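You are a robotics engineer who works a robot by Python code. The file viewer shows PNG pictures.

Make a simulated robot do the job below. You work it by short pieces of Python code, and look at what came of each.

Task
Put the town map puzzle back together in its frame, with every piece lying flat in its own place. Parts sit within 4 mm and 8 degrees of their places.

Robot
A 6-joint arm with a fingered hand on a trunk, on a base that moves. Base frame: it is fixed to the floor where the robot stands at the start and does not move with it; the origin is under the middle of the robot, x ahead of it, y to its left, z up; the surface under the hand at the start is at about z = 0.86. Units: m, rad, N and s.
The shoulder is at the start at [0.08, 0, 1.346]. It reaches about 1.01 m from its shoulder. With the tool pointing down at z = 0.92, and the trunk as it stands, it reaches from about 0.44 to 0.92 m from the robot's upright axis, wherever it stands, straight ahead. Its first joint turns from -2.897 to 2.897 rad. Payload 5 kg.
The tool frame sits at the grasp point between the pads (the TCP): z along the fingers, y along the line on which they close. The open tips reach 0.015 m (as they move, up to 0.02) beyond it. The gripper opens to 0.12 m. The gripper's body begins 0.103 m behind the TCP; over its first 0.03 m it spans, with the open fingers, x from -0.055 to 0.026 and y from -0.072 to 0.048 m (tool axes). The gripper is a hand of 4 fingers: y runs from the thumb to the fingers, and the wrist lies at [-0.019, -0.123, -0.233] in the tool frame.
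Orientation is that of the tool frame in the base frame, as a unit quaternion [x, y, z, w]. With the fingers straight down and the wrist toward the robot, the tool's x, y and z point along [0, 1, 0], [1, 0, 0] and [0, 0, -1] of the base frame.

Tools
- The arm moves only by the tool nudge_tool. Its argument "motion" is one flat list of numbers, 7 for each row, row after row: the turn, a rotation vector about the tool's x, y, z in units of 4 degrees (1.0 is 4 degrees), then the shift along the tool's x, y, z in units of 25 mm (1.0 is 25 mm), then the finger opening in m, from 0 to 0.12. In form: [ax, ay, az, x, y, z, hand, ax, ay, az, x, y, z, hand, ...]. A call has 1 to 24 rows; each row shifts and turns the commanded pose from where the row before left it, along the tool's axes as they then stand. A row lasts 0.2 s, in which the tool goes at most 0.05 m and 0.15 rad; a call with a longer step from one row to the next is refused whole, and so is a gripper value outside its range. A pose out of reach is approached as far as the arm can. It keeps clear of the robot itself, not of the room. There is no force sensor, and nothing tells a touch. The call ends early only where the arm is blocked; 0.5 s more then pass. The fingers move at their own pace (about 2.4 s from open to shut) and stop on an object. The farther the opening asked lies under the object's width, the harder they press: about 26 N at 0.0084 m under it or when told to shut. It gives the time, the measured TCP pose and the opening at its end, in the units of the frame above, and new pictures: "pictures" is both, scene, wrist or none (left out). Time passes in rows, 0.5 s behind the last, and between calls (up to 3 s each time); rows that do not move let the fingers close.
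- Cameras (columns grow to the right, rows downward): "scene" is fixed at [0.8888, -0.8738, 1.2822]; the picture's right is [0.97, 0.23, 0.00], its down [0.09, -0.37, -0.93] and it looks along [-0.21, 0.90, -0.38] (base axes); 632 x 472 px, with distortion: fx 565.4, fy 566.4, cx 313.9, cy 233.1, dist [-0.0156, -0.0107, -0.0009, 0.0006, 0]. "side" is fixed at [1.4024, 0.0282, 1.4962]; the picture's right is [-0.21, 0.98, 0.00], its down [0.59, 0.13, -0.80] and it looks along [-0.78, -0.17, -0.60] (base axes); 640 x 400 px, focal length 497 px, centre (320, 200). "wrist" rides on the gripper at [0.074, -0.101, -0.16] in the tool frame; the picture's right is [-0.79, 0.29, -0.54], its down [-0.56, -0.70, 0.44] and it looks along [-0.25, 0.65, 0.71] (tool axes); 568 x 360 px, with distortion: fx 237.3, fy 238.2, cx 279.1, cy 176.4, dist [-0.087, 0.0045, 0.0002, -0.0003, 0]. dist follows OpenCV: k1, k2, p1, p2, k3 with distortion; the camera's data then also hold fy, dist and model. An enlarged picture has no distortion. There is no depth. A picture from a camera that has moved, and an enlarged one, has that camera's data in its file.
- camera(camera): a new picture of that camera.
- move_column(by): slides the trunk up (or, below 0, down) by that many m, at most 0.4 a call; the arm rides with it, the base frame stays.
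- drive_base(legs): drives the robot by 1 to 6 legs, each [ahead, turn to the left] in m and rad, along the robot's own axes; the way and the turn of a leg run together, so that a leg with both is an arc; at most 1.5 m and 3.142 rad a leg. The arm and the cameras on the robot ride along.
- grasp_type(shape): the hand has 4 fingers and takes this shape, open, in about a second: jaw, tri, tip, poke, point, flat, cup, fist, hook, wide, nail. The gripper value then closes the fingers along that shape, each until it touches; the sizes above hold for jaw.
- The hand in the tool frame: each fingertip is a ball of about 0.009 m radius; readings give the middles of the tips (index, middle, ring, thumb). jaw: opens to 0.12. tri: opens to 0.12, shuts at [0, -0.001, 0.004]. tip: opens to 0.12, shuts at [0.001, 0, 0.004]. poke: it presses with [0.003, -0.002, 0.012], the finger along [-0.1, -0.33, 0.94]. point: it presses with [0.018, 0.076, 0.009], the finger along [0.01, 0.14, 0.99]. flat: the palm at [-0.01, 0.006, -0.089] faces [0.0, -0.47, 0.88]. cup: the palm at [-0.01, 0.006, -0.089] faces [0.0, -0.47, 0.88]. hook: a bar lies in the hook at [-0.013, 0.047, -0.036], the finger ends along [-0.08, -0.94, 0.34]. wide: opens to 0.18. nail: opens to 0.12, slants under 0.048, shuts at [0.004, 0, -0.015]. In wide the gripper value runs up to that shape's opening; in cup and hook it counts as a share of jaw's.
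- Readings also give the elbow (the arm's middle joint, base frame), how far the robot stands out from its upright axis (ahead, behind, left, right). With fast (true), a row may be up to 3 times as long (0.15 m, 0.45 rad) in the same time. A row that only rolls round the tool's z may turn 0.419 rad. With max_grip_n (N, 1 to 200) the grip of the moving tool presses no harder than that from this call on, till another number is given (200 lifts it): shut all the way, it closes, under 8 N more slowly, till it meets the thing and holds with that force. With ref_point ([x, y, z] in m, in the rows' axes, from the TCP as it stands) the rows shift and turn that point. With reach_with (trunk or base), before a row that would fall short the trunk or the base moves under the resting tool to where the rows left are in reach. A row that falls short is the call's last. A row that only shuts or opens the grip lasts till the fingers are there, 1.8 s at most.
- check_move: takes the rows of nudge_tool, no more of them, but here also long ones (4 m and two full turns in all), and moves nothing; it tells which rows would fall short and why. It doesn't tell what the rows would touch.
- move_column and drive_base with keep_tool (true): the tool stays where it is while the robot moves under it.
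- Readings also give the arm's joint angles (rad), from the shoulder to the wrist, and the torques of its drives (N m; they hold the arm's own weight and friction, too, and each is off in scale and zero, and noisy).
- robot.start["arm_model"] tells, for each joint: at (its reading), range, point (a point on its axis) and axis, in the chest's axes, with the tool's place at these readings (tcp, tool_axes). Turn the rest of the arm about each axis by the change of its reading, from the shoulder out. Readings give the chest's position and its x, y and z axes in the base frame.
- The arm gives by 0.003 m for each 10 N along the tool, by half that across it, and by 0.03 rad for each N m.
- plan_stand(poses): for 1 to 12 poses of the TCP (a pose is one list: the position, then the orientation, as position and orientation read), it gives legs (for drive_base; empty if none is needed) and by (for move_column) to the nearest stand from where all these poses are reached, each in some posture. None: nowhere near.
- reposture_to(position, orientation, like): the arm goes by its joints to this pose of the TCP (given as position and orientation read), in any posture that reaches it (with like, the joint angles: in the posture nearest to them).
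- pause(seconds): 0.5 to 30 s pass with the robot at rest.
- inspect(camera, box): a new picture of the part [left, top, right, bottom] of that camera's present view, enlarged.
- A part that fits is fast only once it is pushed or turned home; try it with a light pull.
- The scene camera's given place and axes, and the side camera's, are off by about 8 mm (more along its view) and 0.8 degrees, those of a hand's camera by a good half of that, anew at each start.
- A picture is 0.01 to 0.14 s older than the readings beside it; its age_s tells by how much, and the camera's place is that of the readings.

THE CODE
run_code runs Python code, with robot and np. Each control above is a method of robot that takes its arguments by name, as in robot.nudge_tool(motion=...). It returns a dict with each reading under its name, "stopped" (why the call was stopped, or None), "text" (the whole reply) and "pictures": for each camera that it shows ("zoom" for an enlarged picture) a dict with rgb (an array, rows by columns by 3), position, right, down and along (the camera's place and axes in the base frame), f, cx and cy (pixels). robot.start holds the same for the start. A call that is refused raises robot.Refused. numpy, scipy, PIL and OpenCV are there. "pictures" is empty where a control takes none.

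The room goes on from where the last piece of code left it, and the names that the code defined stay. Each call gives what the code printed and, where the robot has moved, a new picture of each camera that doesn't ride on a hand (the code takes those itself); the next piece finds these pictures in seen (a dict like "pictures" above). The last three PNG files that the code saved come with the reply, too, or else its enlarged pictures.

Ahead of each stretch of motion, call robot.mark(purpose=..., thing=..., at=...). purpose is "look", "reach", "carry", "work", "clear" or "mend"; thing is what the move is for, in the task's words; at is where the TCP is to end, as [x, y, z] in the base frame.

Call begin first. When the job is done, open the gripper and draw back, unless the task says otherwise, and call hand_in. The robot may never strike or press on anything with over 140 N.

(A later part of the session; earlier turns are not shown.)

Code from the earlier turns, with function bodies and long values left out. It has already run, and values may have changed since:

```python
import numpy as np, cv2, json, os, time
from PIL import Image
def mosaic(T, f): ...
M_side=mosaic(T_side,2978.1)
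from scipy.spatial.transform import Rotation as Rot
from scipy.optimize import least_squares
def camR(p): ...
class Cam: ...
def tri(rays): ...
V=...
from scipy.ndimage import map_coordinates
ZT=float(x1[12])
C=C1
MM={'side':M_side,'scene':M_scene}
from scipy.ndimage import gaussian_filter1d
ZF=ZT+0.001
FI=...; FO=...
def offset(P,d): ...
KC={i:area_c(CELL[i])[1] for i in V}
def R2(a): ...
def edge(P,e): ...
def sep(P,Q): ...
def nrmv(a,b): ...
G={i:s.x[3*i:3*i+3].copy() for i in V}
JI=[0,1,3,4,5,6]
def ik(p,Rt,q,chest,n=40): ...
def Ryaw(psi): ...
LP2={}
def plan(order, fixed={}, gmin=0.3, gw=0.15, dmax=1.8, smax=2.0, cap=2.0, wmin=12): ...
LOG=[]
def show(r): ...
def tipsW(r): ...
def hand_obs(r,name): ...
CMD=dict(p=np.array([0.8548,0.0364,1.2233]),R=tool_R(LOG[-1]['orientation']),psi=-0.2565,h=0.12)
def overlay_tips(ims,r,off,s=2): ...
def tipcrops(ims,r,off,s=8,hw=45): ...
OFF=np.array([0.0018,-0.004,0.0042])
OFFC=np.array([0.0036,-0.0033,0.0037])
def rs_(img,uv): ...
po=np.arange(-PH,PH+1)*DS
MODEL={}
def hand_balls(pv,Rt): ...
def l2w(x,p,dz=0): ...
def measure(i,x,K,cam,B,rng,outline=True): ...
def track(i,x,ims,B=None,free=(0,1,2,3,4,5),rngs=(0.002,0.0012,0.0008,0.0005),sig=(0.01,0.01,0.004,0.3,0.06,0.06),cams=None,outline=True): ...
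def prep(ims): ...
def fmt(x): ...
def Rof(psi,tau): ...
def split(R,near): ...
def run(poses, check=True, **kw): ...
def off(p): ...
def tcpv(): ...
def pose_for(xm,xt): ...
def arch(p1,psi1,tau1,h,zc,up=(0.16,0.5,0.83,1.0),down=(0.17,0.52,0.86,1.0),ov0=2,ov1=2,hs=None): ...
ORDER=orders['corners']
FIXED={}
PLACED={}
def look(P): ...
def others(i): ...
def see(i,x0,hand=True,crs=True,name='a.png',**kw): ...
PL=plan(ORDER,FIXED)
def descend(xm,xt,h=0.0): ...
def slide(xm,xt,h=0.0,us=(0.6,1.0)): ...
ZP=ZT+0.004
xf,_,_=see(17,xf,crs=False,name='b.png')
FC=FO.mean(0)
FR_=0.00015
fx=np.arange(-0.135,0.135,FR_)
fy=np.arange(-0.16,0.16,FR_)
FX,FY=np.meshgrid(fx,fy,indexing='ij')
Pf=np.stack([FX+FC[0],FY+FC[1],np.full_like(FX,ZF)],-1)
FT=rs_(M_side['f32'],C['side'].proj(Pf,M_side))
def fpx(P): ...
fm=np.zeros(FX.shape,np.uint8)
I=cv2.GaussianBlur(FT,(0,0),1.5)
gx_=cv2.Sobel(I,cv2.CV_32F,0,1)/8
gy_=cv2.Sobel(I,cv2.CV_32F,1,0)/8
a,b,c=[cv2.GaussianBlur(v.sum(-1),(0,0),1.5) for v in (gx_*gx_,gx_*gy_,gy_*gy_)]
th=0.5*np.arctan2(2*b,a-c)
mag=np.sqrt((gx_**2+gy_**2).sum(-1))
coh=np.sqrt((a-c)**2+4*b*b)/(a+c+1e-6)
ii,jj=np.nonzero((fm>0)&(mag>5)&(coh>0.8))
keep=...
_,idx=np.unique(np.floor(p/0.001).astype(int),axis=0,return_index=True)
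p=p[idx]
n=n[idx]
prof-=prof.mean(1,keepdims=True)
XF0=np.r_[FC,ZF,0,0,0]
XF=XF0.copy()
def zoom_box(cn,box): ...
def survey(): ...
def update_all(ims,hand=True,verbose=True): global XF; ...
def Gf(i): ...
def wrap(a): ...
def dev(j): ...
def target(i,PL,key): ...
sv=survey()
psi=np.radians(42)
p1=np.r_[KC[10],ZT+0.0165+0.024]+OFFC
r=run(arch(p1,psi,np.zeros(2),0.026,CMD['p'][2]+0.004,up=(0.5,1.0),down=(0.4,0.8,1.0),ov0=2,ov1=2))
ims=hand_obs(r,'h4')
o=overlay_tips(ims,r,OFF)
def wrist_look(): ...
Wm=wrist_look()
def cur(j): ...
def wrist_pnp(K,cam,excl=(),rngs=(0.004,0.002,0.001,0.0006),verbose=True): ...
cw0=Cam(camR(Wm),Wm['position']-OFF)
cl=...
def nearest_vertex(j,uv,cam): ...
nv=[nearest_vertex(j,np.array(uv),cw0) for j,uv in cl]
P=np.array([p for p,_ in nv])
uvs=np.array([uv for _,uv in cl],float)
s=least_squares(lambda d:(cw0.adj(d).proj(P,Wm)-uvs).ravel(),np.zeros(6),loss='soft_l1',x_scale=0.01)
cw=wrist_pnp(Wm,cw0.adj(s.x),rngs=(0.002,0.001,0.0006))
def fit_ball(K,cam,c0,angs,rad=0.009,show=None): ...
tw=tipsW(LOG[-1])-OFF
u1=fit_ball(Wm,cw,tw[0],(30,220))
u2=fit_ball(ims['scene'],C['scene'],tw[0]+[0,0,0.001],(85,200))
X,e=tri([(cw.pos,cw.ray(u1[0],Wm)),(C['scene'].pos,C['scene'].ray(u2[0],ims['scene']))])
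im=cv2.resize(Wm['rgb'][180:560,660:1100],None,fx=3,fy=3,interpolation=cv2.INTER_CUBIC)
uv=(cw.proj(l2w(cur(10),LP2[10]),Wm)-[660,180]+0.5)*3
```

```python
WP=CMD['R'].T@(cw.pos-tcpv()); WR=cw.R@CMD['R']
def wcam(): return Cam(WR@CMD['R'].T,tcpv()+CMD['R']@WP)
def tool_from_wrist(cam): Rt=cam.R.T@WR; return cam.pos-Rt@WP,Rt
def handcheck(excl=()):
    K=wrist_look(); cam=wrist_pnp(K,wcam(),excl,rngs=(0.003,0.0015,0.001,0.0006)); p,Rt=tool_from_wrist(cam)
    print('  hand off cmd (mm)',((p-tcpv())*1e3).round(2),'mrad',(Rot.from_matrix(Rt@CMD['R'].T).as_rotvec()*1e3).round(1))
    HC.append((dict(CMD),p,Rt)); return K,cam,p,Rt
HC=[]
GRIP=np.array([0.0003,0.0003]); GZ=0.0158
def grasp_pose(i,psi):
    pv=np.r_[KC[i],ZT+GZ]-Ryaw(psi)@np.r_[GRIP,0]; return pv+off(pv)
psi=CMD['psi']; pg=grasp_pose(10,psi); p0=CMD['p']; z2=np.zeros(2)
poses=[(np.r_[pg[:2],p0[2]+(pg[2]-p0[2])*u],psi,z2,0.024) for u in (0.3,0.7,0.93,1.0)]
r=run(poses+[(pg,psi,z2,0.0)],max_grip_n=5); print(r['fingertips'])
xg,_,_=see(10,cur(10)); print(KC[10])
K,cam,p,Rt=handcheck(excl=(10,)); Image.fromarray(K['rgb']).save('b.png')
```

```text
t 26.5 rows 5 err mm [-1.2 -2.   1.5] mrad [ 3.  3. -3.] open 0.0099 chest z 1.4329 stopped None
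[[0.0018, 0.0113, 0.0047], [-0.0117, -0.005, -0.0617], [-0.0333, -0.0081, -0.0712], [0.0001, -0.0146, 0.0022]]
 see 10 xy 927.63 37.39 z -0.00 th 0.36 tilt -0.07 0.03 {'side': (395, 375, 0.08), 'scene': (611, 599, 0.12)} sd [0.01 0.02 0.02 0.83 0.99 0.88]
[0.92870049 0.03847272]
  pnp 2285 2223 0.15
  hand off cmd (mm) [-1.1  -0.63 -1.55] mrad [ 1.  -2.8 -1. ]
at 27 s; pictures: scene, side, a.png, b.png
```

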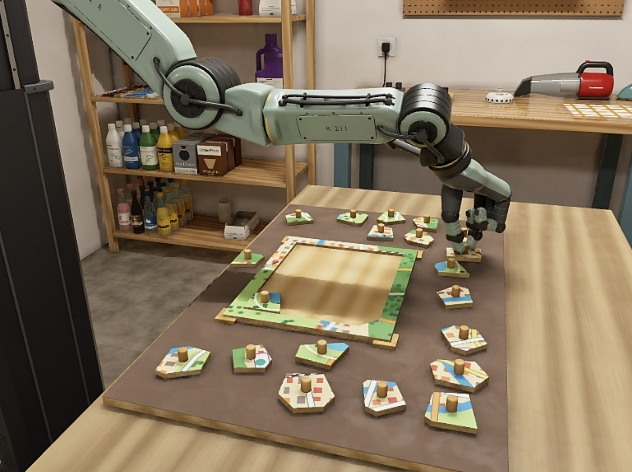

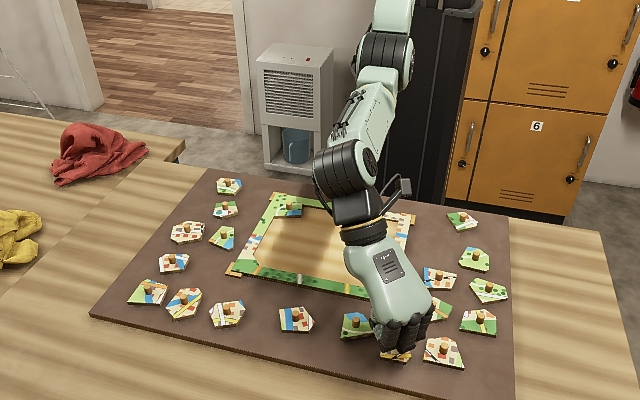

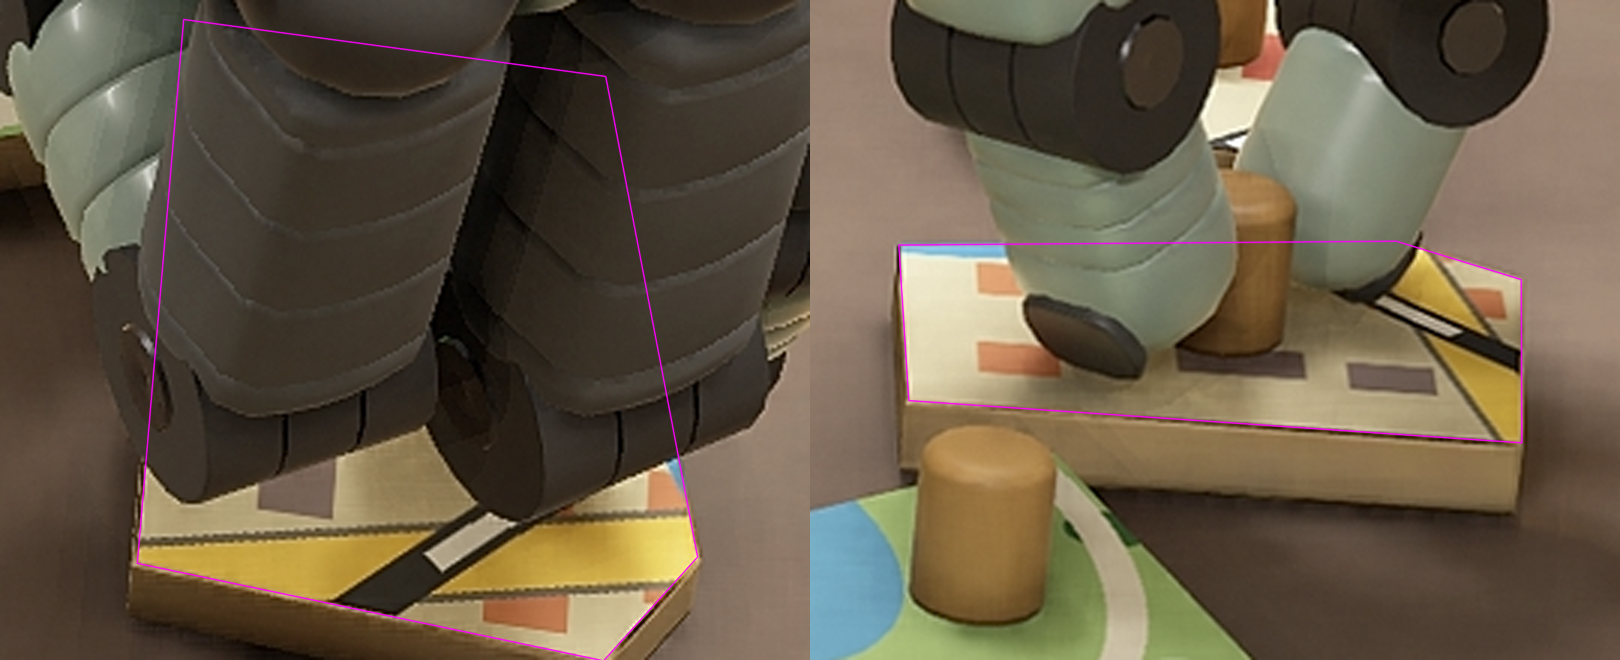

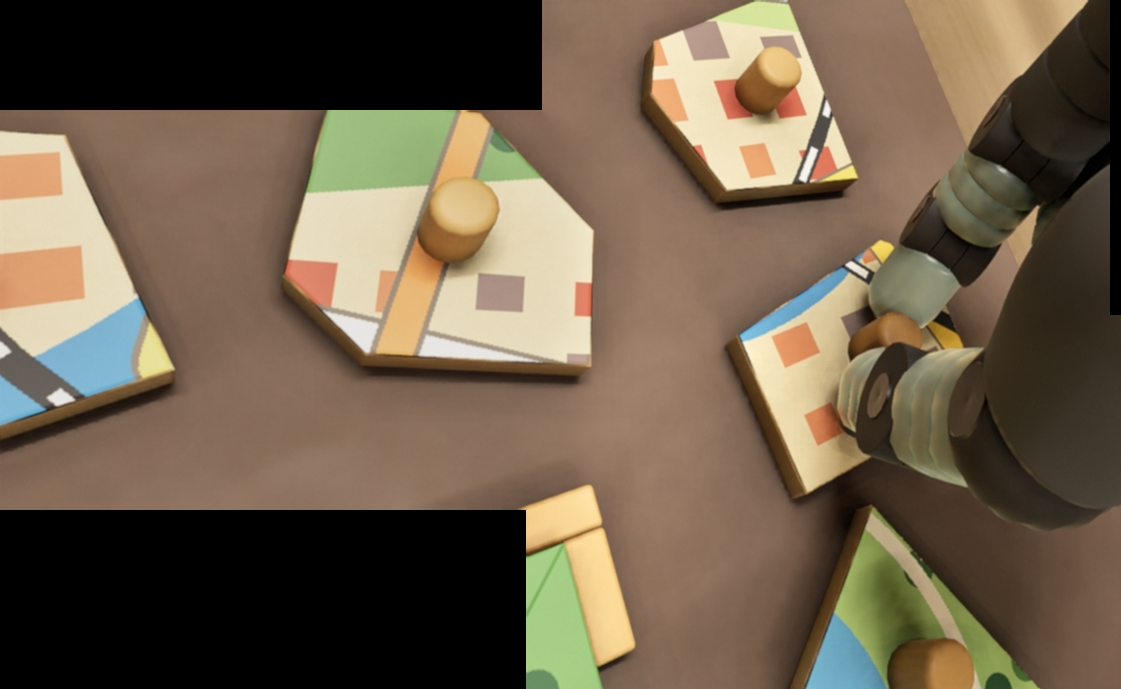

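```python
def replan():
    global PL,FIXED
    FIXED={j:dev(j) for j in PLACED}; PL=plan(ORDER,FIXED)
    todo=[j for j in ORDER if j not in PLACED]
    print('plan clear',dict(zip(todo,PL['c'][todo].round(1).tolist())))
replan(); i=10
xt=target(i,PL,'Y'); xt[2]=ZT+0.0135
p1,a1,t1=pose_for(xg,xt)
robot.mark(purpose='carry',thing='corner piece with railway and yellow road',at=[float(v) for v in p1-[0,0,0.0095]])
r=run(arch(p1,a1,t1,0.0,CMD['p'][2]+0.042)); print(r['fingertips'])
xh,_,_=see(i,xt,zr=(-0.002,0,0.002)); print('want',fmt(xt))
K,cam,p,Rt=handcheck(excl=(10,)); Image.fromarray(K['rgb']).save('b.png')
```

```text
plan clear {10: 2.0, 19: 2.0, 12: 1.8, 3: 2.0, 5: 1.6, 9: 1.6, 11: 1.9, 14: 2.0, 2: 2.0, 13: 1.6, 18: 1.9, 15: 1.6, 1: 1.6, 16: 2.0, 6: 1.6, 8: 1.6, 7: 1.9, 0: 1.6, 4: 1.9}
  t 30.8 rows 19 err mm [-0.3  0.3 -1.2] mrad [-1.  1.  4.] open 0.0079 chest z 1.4329 stopped None
[[0.002, 0.0121, 0.005], [-0.0107, -0.0029, -0.0673], [-0.0329, -0.0064, -0.0767], [0.0011, -0.0152, 0.0034]]
 see 10 xy 659.90 -14.85 z 12.73 th -96.48 tilt -0.45 0.21 {'side': (574, 567, 0.13), 'scene': (727, 714, 0.12)} sd [0.02 0.02 0.02 1.17 1.11 0.88]
want xy 657.92 -16.23 z 13.50 th -95.52 tilt 0.00 0.00
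  pnp 527 511 0.18
  hand off cmd (mm) [ 1.28  2.33 -1.84] mrad [-1.9  6.5  5.6]
at 31 s; pictures: scene, side, a.png, b.png
```

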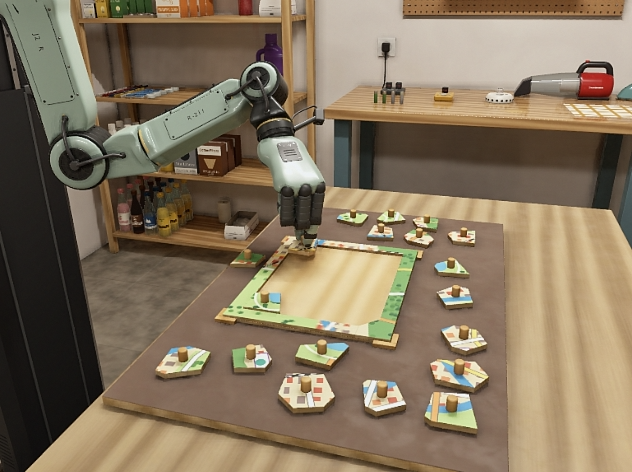

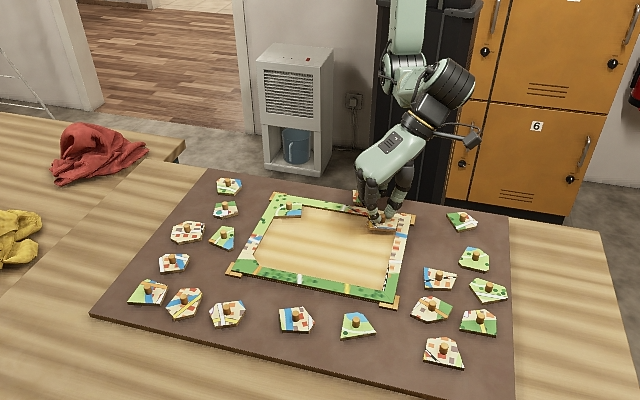

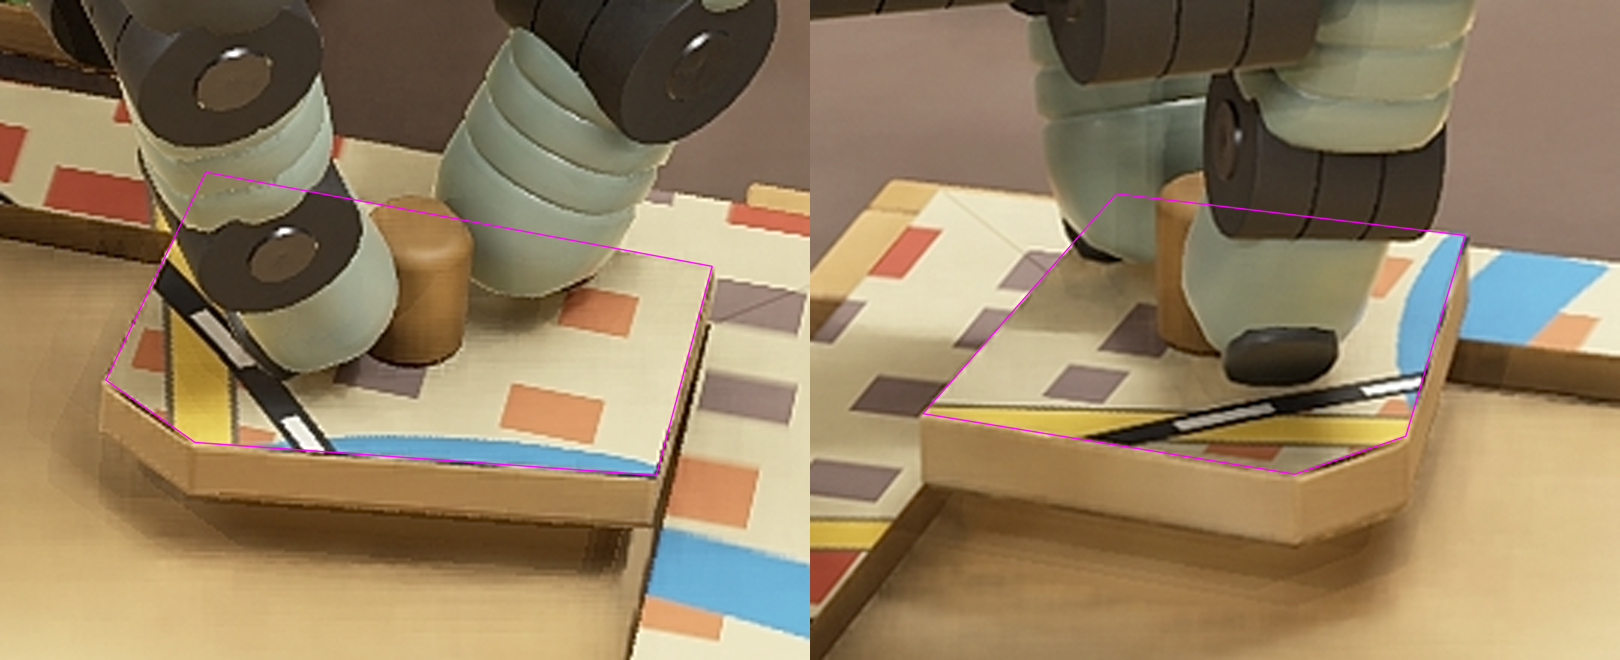

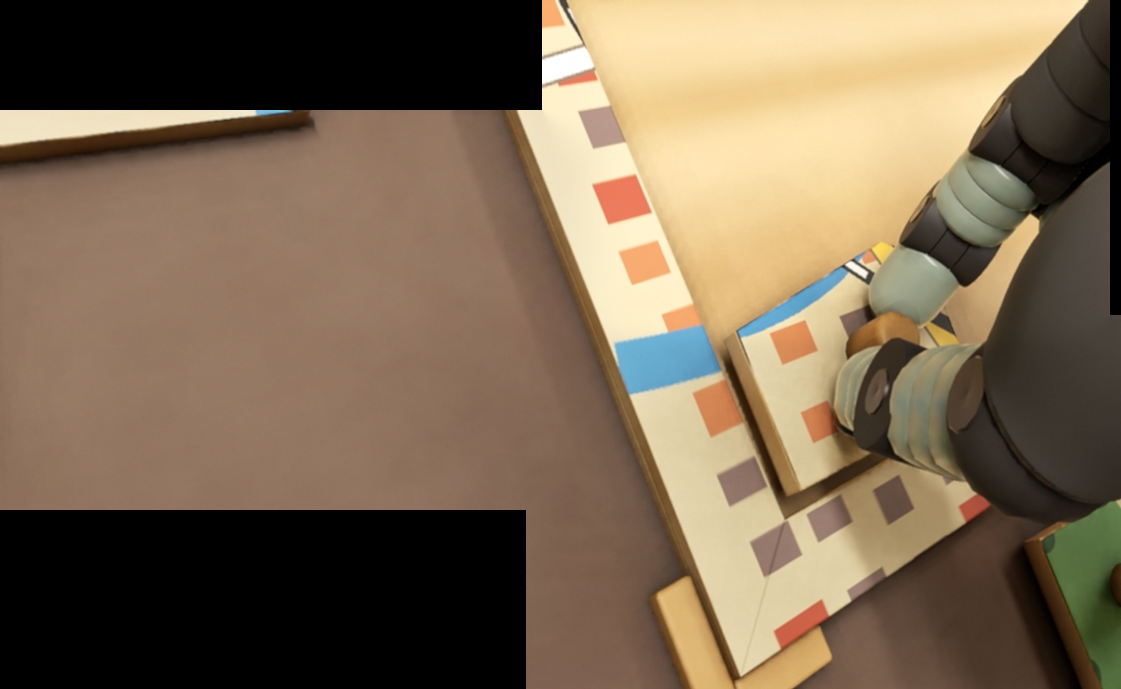

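```python
xt=target(i,PL,'Y'); xt[2]=ZP+0.001
r=run(descend(xh,xt)); print(r['fingertips'])
xl,_,_=see(i,xt,crs=False); print('want',fmt(xt)); print('final',fmt(target(i,PL,'X')))
```

```text
t 32.0 rows 5 err mm [-0.9  0.2  0.7] mrad [-2.  0.  2.] open 0.0069 chest z 1.4329 stopped None
[[0.002, 0.0121, 0.005], [-0.0107, -0.0029, -0.0673], [-0.0329, -0.0064, -0.0767], [0.0, -0.0136, 0.0031]]
 see 10 xy 657.86 -16.14 z 6.02 th -93.71 tilt 2.25 2.47 {'side': (581, 573, 0.18), 'scene': (706, 677, 0.15)} sd [0.02 0.02 0.02 1.25 1.28 1.04]
want xy 657.92 -16.23 z 5.00 th -95.52 tilt 0.00 0.00
final xy 656.68 -14.63 z 4.00 th -95.52 tilt 0.00 0.00
at 32 s; pictures: scene, side, a.png
```

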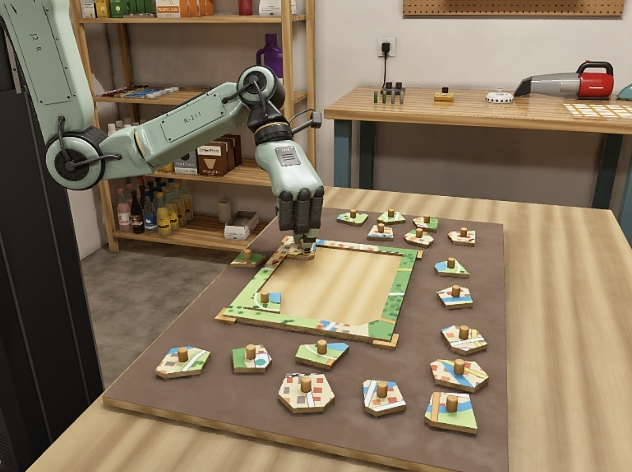

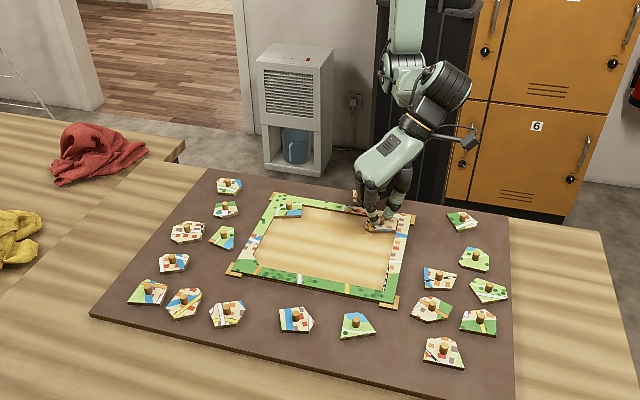

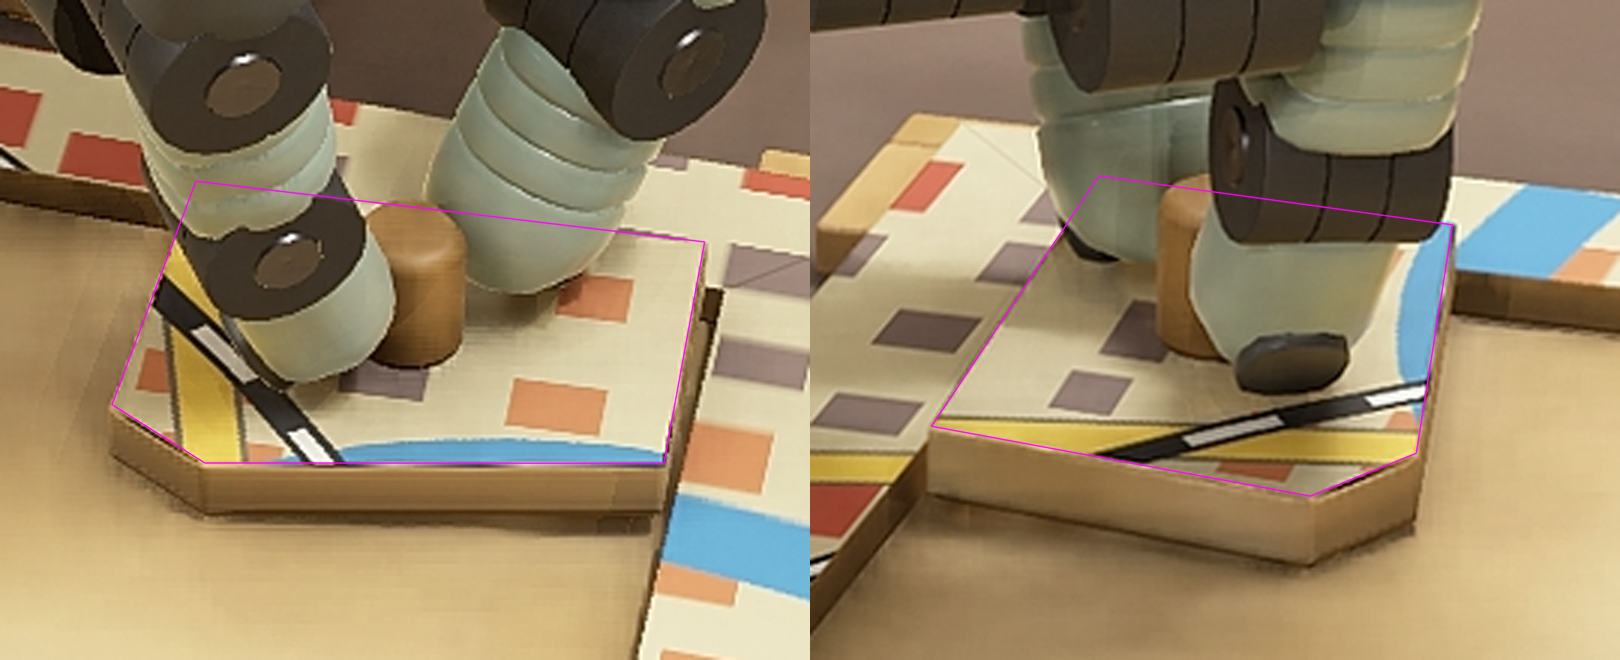

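```python
def framepoly(): return (FI-FC)@R2(XF[3]).T+XF[:2]
def clear(i,x,verbose=True):
    out={}
    Pb=l2w(x,LP2[i],-0.007); Pt=l2w(x,LP2[i],0); Fp=framepoly()
    for f in range(5):
        a,b=edge(Fp,f); d=((a-Pb[:,:2])@nrmv(a,b)).min()
        if d<0.005: out['F%d'%f]=round(d*1e3,2)
    for j in PLACED:
        if j==i: continue
        d=sep(Pb[:,:2],l2w(PLACED[j],LP2[j])[:,:2])
        if d<0.005: out[j]=round(d*1e3,2)
    if verbose: print('  clear',{k:float(v) for k,v in out.items()},'bottom over floor',((Pb[:,2]-(ZP-0.007))*1e3).round(1))
    return out
clear(10,xh); clear(10,xl)
K2=zoom_box('wrist',(205,180,300,240)); Image.fromarray(cv2.resize(K2['rgb'],None,fx=2,fy=2,interpolation=cv2.INTER_CUBIC)).save('b.png')
K,cam,p,Rt=handcheck(excl=(10,))
```

```text
clear {'F2': 0.33, 'F3': 3.54} bottom over floor [9.  8.9 8.8 8.4 8.6]
  clear {'F2': 1.29, 'F3': 0.85} bottom over floor [1.9 0.2 0.3 2.5 4.1]
  pnp 443 427 0.18
  hand off cmd (mm) [ 1.33  2.71 -0.84] mrad [-4.4  4.9  4.1]
at 32 s; pictures: b.png
```

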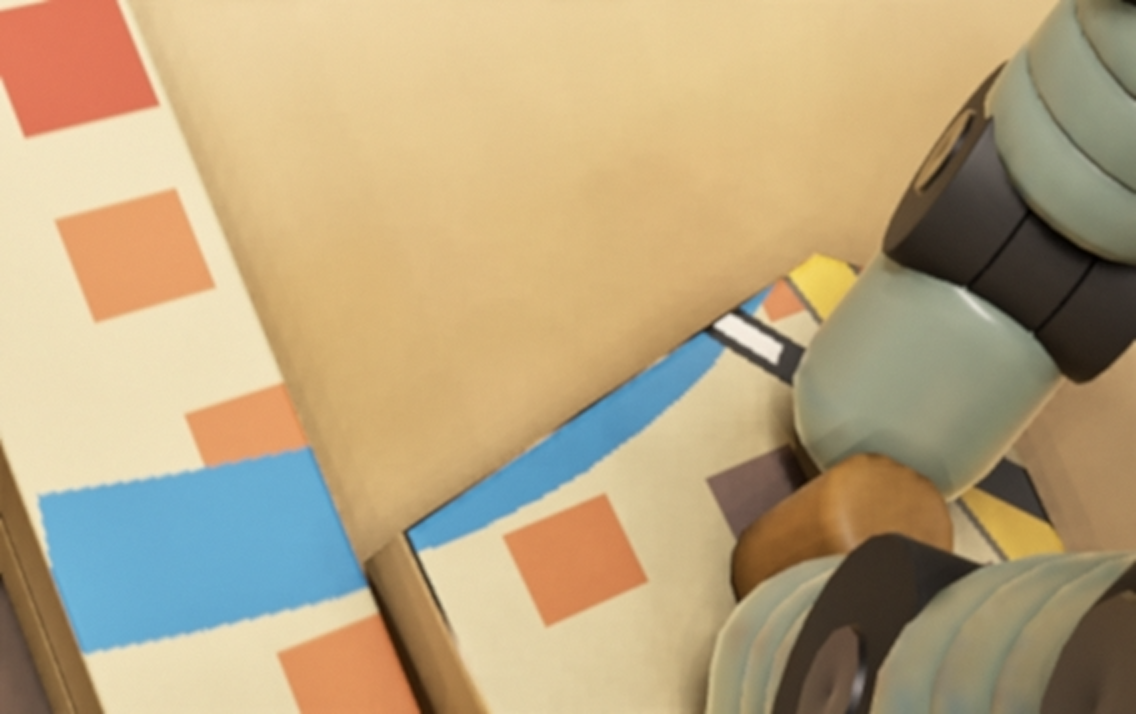

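```python
Image.fromarray(K['rgb']).save('a.png')
K3=zoom_box('wrist',(215,232,310,292)); prep({'a':K3})
im=cv2.resize(K3['rgb'],None,fx=2,fy=2,interpolation=cv2.INTER_CUBIC)
for P,col in ((l2w(xl,LP2[10],-0.007),(255,0,255)),(np.c_[framepoly(),np.full(5,ZF)],(0,255,255))):
    cv2.polylines(im,[(((cam.proj(P,K3)+0.5)*2-0.5)*16).astype(np.int32)],True,col,1,cv2.LINE_AA,4)
Image.fromarray(np.vstack([cv2.resize(K3['rgb'],None,fx=2,fy=2,interpolation=cv2.INTER_CUBIC),im])).save('b.png')
for r_ in LOG[-3:]: print(r_['joint torques'],r_['joint angles'])
```

```text
[-0.98, 31.86, 1.9, 15.71, 1.08, 1.1, 0.14] [-0.216, 0.703, 0.0, 0.923, 0.475, -1.176, -0.853]
[-1.64, 14.74, 2.04, 15.97, -1.51, 1.1, 0.09] [-0.548, 0.019, 0.0, 2.005, -0.614, -1.74, 1.031]
[-1.07, 13.86, 1.97, 15.74, -1.49, 1.13, 0.11] [-0.539, 0.002, 0.0, 2.005, -0.597, -1.712, 1.03]
at 32 s; pictures: a.png, b.png
```

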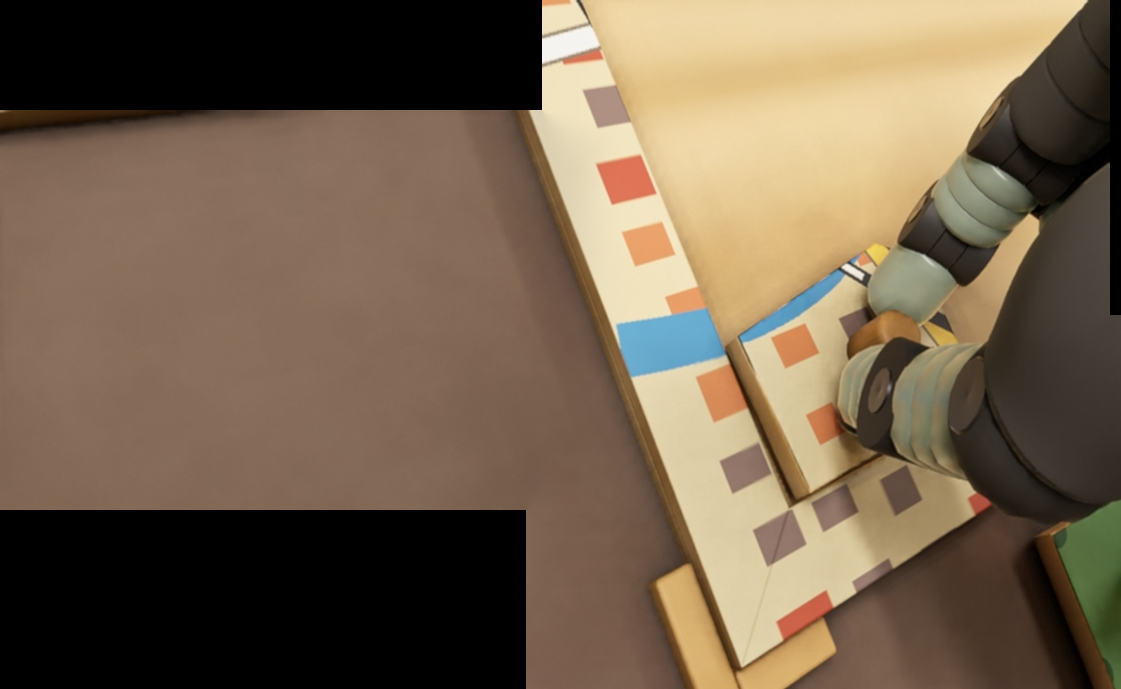

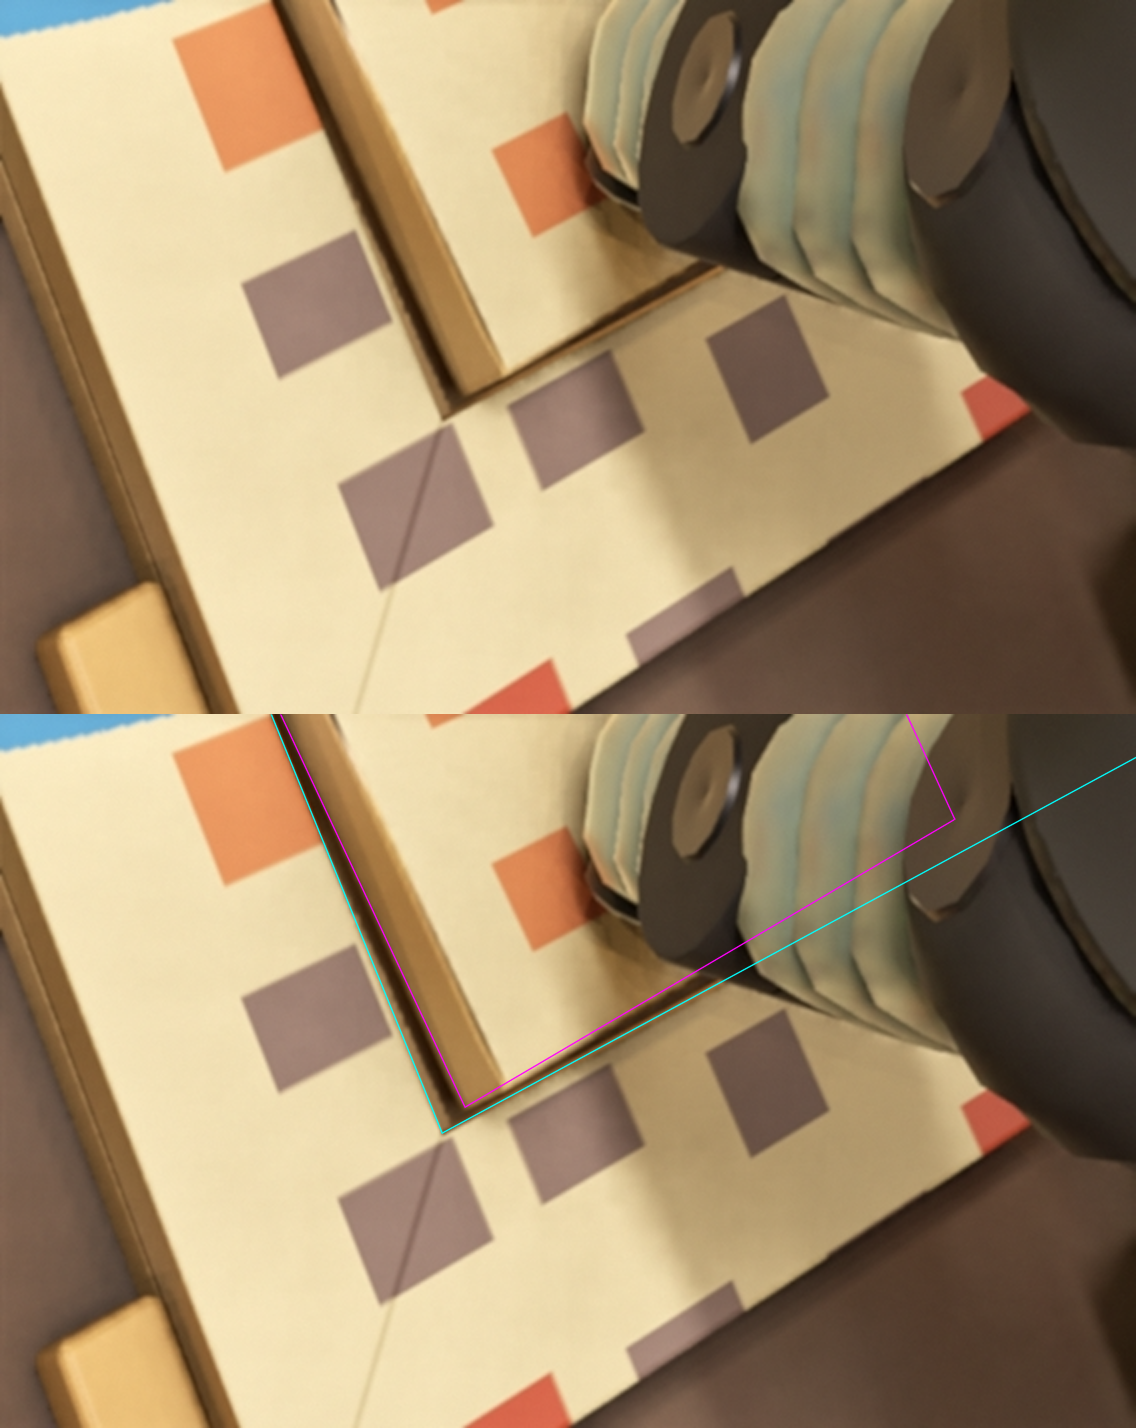

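```python
xt=target(i,PL,'Y'); xt[2]=ZP+0.001
r=run(slide(xl,xt,us=(0.45,0.85,1.0))); print(r['fingertips'])
xl2,_,_=see(i,xt,crs=False); print('want',fmt(xt)); clear(i,xl2)
K,cam,p,Rt=handcheck(excl=(10,)); Image.fromarray(K['rgb']).save('b.png')
```

```text
t 33.1 rows 3 err mm [-0.3  0.6  1.2] mrad [ 3.  4. -0.] open 0.0069 chest z 1.4329 stopped None
[[0.002, 0.0121, 0.005], [-0.0107, -0.0029, -0.0673], [-0.0329, -0.0064, -0.0767], [0.0, -0.0136, 0.0031]]
 see 10 xy 658.43 -16.03 z 4.40 th -95.54 tilt 0.48 0.12 {'side': (624, 620, 0.13), 'scene': (751, 727, 0.14)} sd [0.02 0.02 0.02 1.13 1.1  0.94]
want xy 657.92 -16.23 z 5.00 th -95.52 tilt 0.00 0.00
  clear {'F2': 1.81, 'F3': 2.58} bottom over floor [0.2 0.1 0.2 0.6 0.7]
  pnp 387 366 0.21
  hand off cmd (mm) [ 1.8   2.8  -1.26] mrad [0.5 7.4 1.4]
at 33 s; pictures: scene, side, a.png, b.png
```

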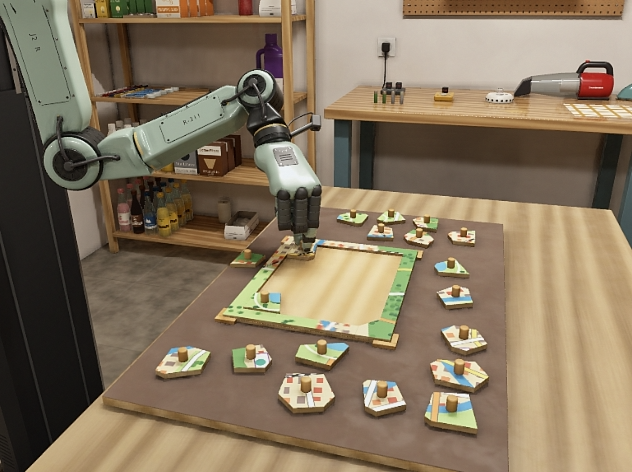

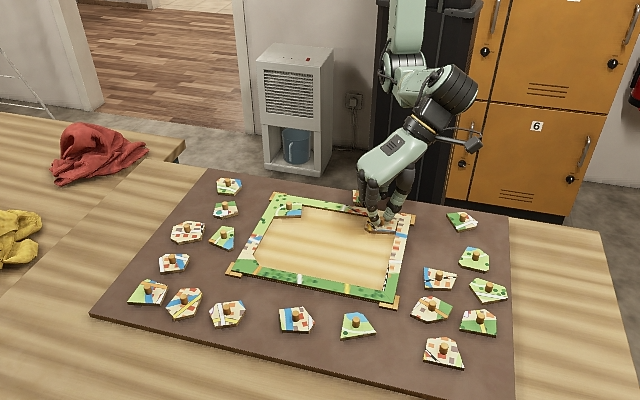

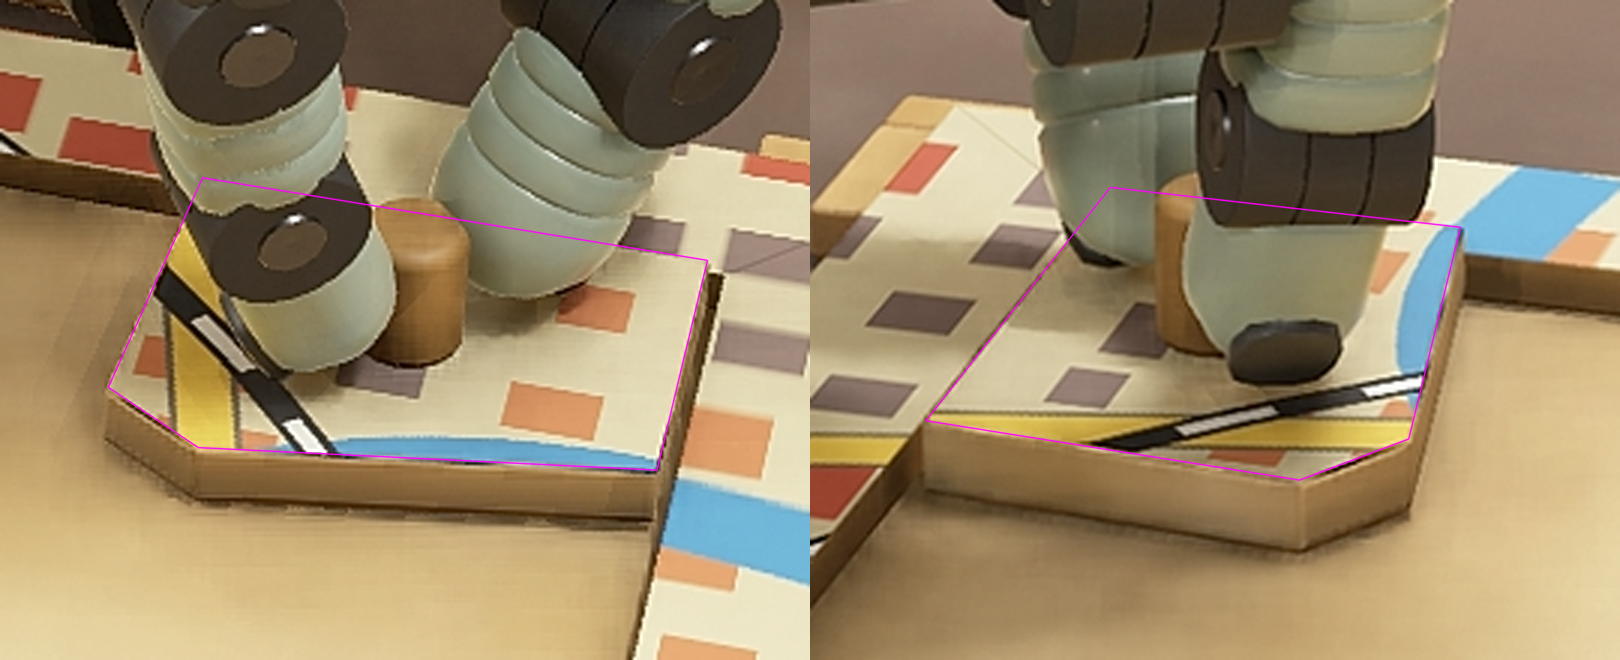

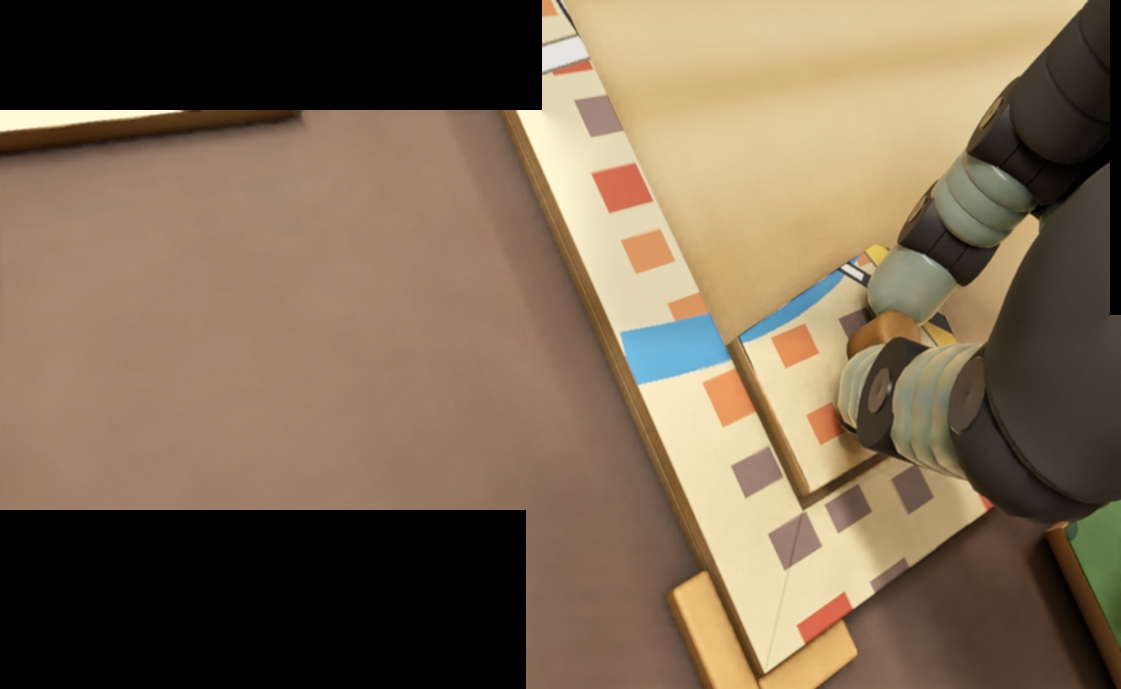

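```python
xt=target(i,PL,'X'); xt[2]=ZP+0.0005; xt[:2]+=[-0.0002,0.0002]
r=run(slide(xl2,xt,us=(0.45,0.85,1.0)))
xf,_,_=see(i,xt,crs=False); print('want',fmt(xt)); clear(i,xf)
```

```text
t 33.9 rows 3 err mm [ 1.1 -0.1 -0.1] mrad [ 1.  5. -0.] open 0.0069 chest z 1.4329 stopped None
 see 10 xy 657.39 -15.83 z 4.19 th -95.51 tilt -0.08 0.19 {'side': (652, 643, 0.17), 'scene': (738, 708, 0.16)} sd [0.02 0.02 0.02 1.21 1.1  0.98]
want xy 656.48 -14.43 z 4.50 th -95.52 tilt 0.00 0.00
  clear {'F2': 1.74, 'F3': 1.52} bottom over floor [0.3 0.2 0.1 0.1 0.2]
at 34 s; pictures: scene, side, a.png
```

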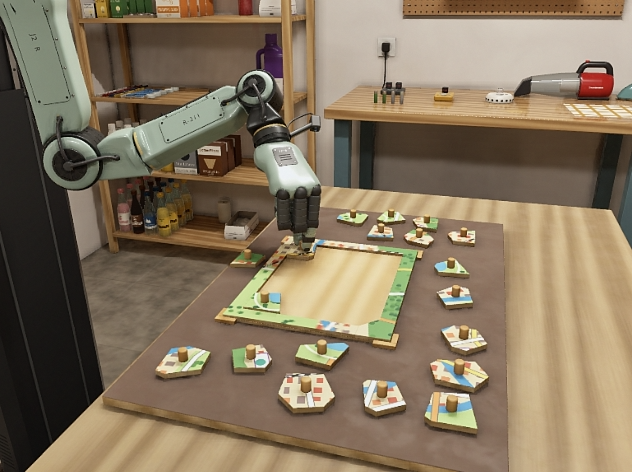

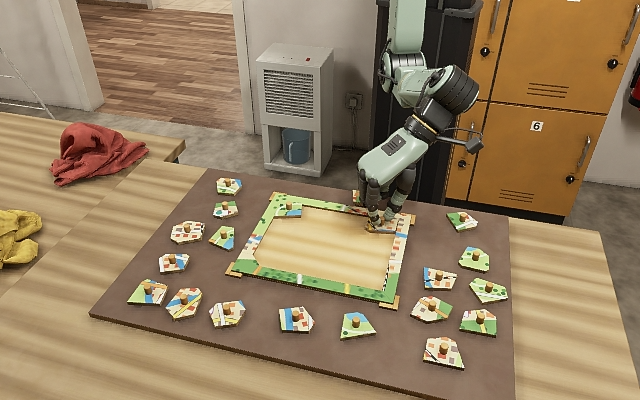

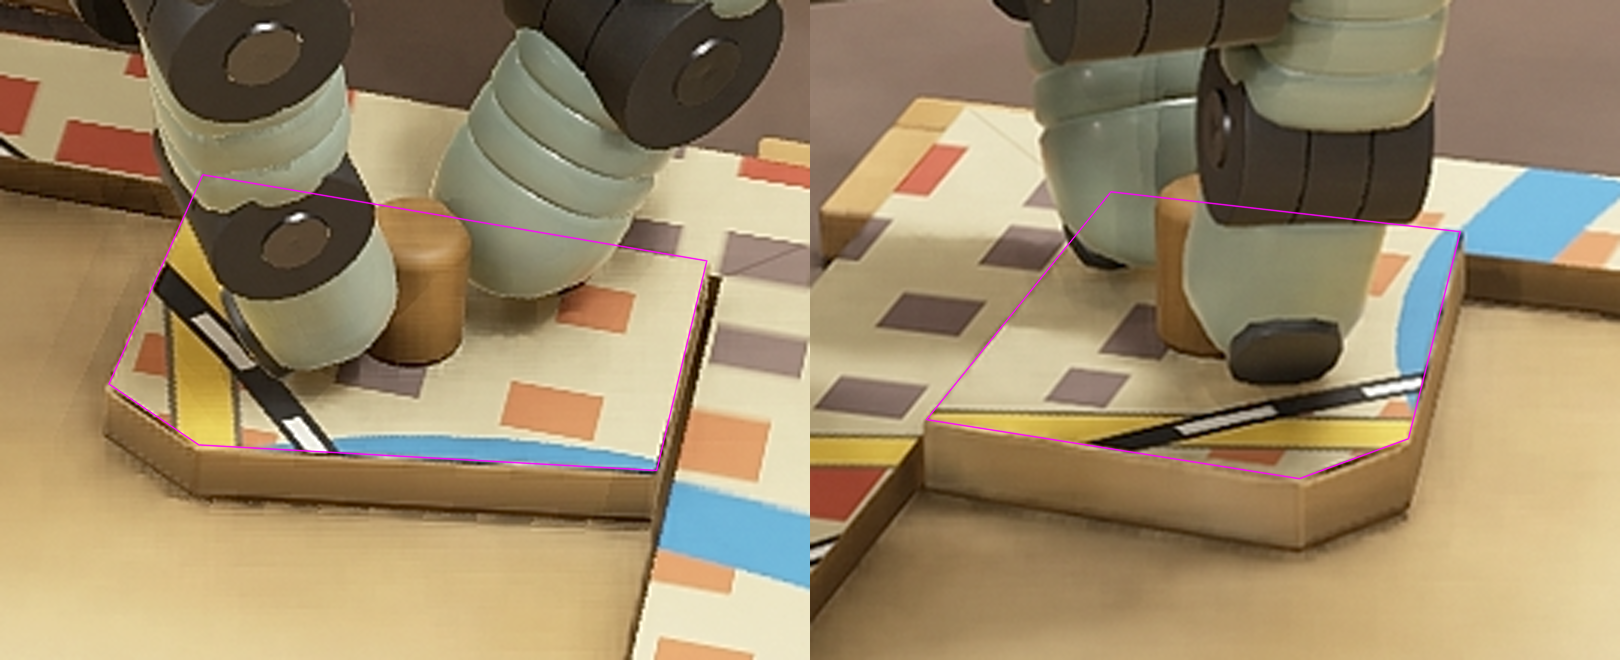

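```python
K,cam,p,Rt=handcheck(excl=(10,)); Image.fromarray(K['rgb']).save('b.png')
CH=dict(pos=np.array([0.1421,-0.0176,1.4329]),yaw=-0.2565)
def ikw(p,R,qs):
    Rz=Rot.from_rotvec([0,0,-CH['yaw']]).as_matrix()
    q,e,pts,sv=ik(Rz@(p-CH['pos']),Rz@R,np.array(qs,float),np.zeros(3),60); return q
qs=LOG[-1]['joint angles']; prev=None
for c,p,Rt in HC[1:]:
    qc=ikw(c['p'],c['R'],qs); qa=ikw(p+OFFC,Rt,qs)
    print('dq cmd',None if prev is None else ((qc-prev)[JI]*1e3).round(1),' act-cmd',((qa-qc)[JI]*1e3).round(1)); prev=qc
for r_ in LOG[-4:]:
    qc=ikw(r_['cmd']['p'],r_['cmd']['R'],qs); print(((np.array(r_['joint angles'])-qc)[JI]*1e3).round(1),np.array(r_['joint torques'])[JI])
```

```text
pnp 394 376 0.17
  hand off cmd (mm) [ 3.12  1.4  -1.7 ] mrad [2.  8.2 2. ]
dq cmd None  act-cmd [ -4.1   5.5 -10.8   0.3  -0.4  -1.9]
dq cmd [  9.5 -19.   -1.3  16.9  33.2  -2.5]  act-cmd [-7.2  6.5 -9.7 -3.9 -3.2 -0.3]
dq cmd [-39.8 -14.9 -10.  -66.9  17.3  67.8]  act-cmd [ -3.8   9.1 -11.7   1.6  -5.5  -0. ]
dq cmd [-11.6  -3.6   1.2 -11.6  -2.9   6.7]  act-cmd [  2.3  10.9 -14.2   5.3  -1.7  -4.1]
[-2.6 -2.2 -0.4  0.1  1.3 -1.8] [-1.64 14.74 15.97 -1.51  1.1   0.09]
[-3.1 -0.2  0.9  0.2 -3.9 -0.3] [-1.07 13.86 15.74 -1.49  1.13  0.11]
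[-2.3  2.7  0.8  3.2 -4.2 -0.1] [-0.81 14.09 15.2  -1.59  1.2   0.1 ]
[ 4.4  2.4 -2.4  5.8 -1.3 -3.8] [-1.87 13.01 15.59 -1.69  1.07  0.19]
at 34 s; pictures: b.png
```

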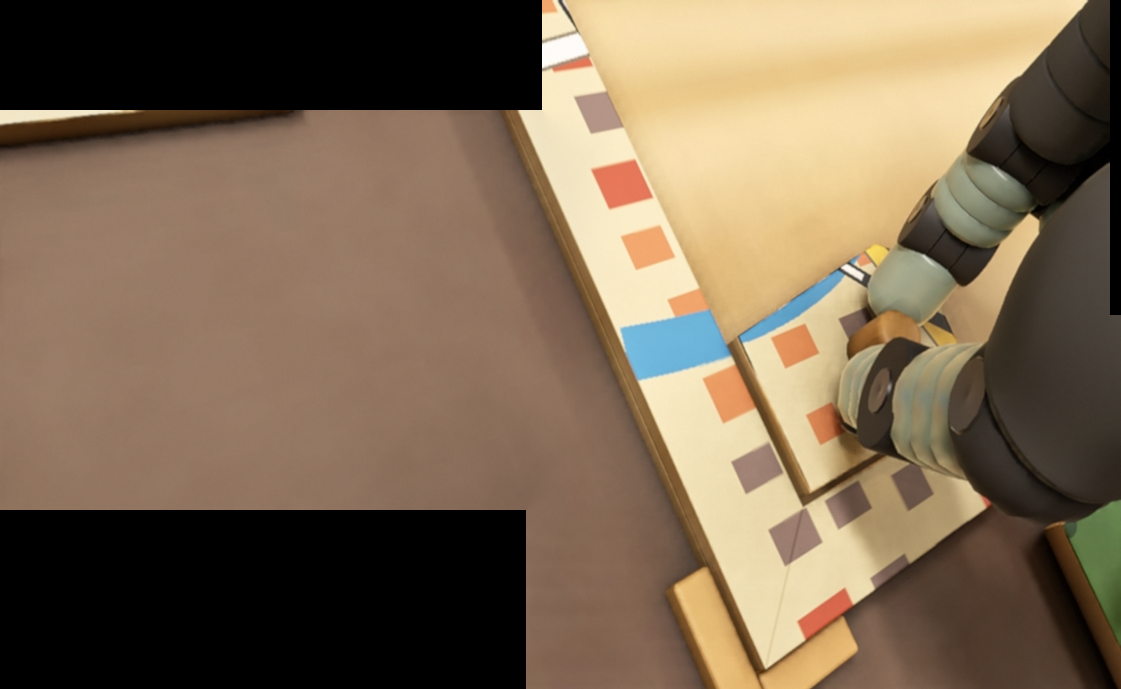

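```python
r=robot.pause(seconds=0.8); print(r['t'],(np.array(r['position'])-CMD['p'])*1e3,r['joint torques'])
xf,_,_=see(i,xf,crs=False); print('want',fmt(xt)); clear(i,xf)
```

```text
34.7 [ 0.8146532  -0.05862686 -0.09075184] [-1.29, 13.36, 1.97, 15.63, -1.69, 1.07, 0.15]
 see 10 xy 657.34 -15.79 z 4.05 th -95.52 tilt -0.02 0.00 {'side': (653, 648, 0.12), 'scene': (749, 724, 0.13)} sd [0.02 0.02 0.02 1.09 1.02 0.95]
want xy 656.48 -14.43 z 4.50 th -95.52 tilt 0.00 0.00
  clear {'F2': 1.7, 'F3': 1.5} bottom over floor [0.1 0.1 0.1 0.  0. ]
at 35 s; pictures: scene, side, a.png
```

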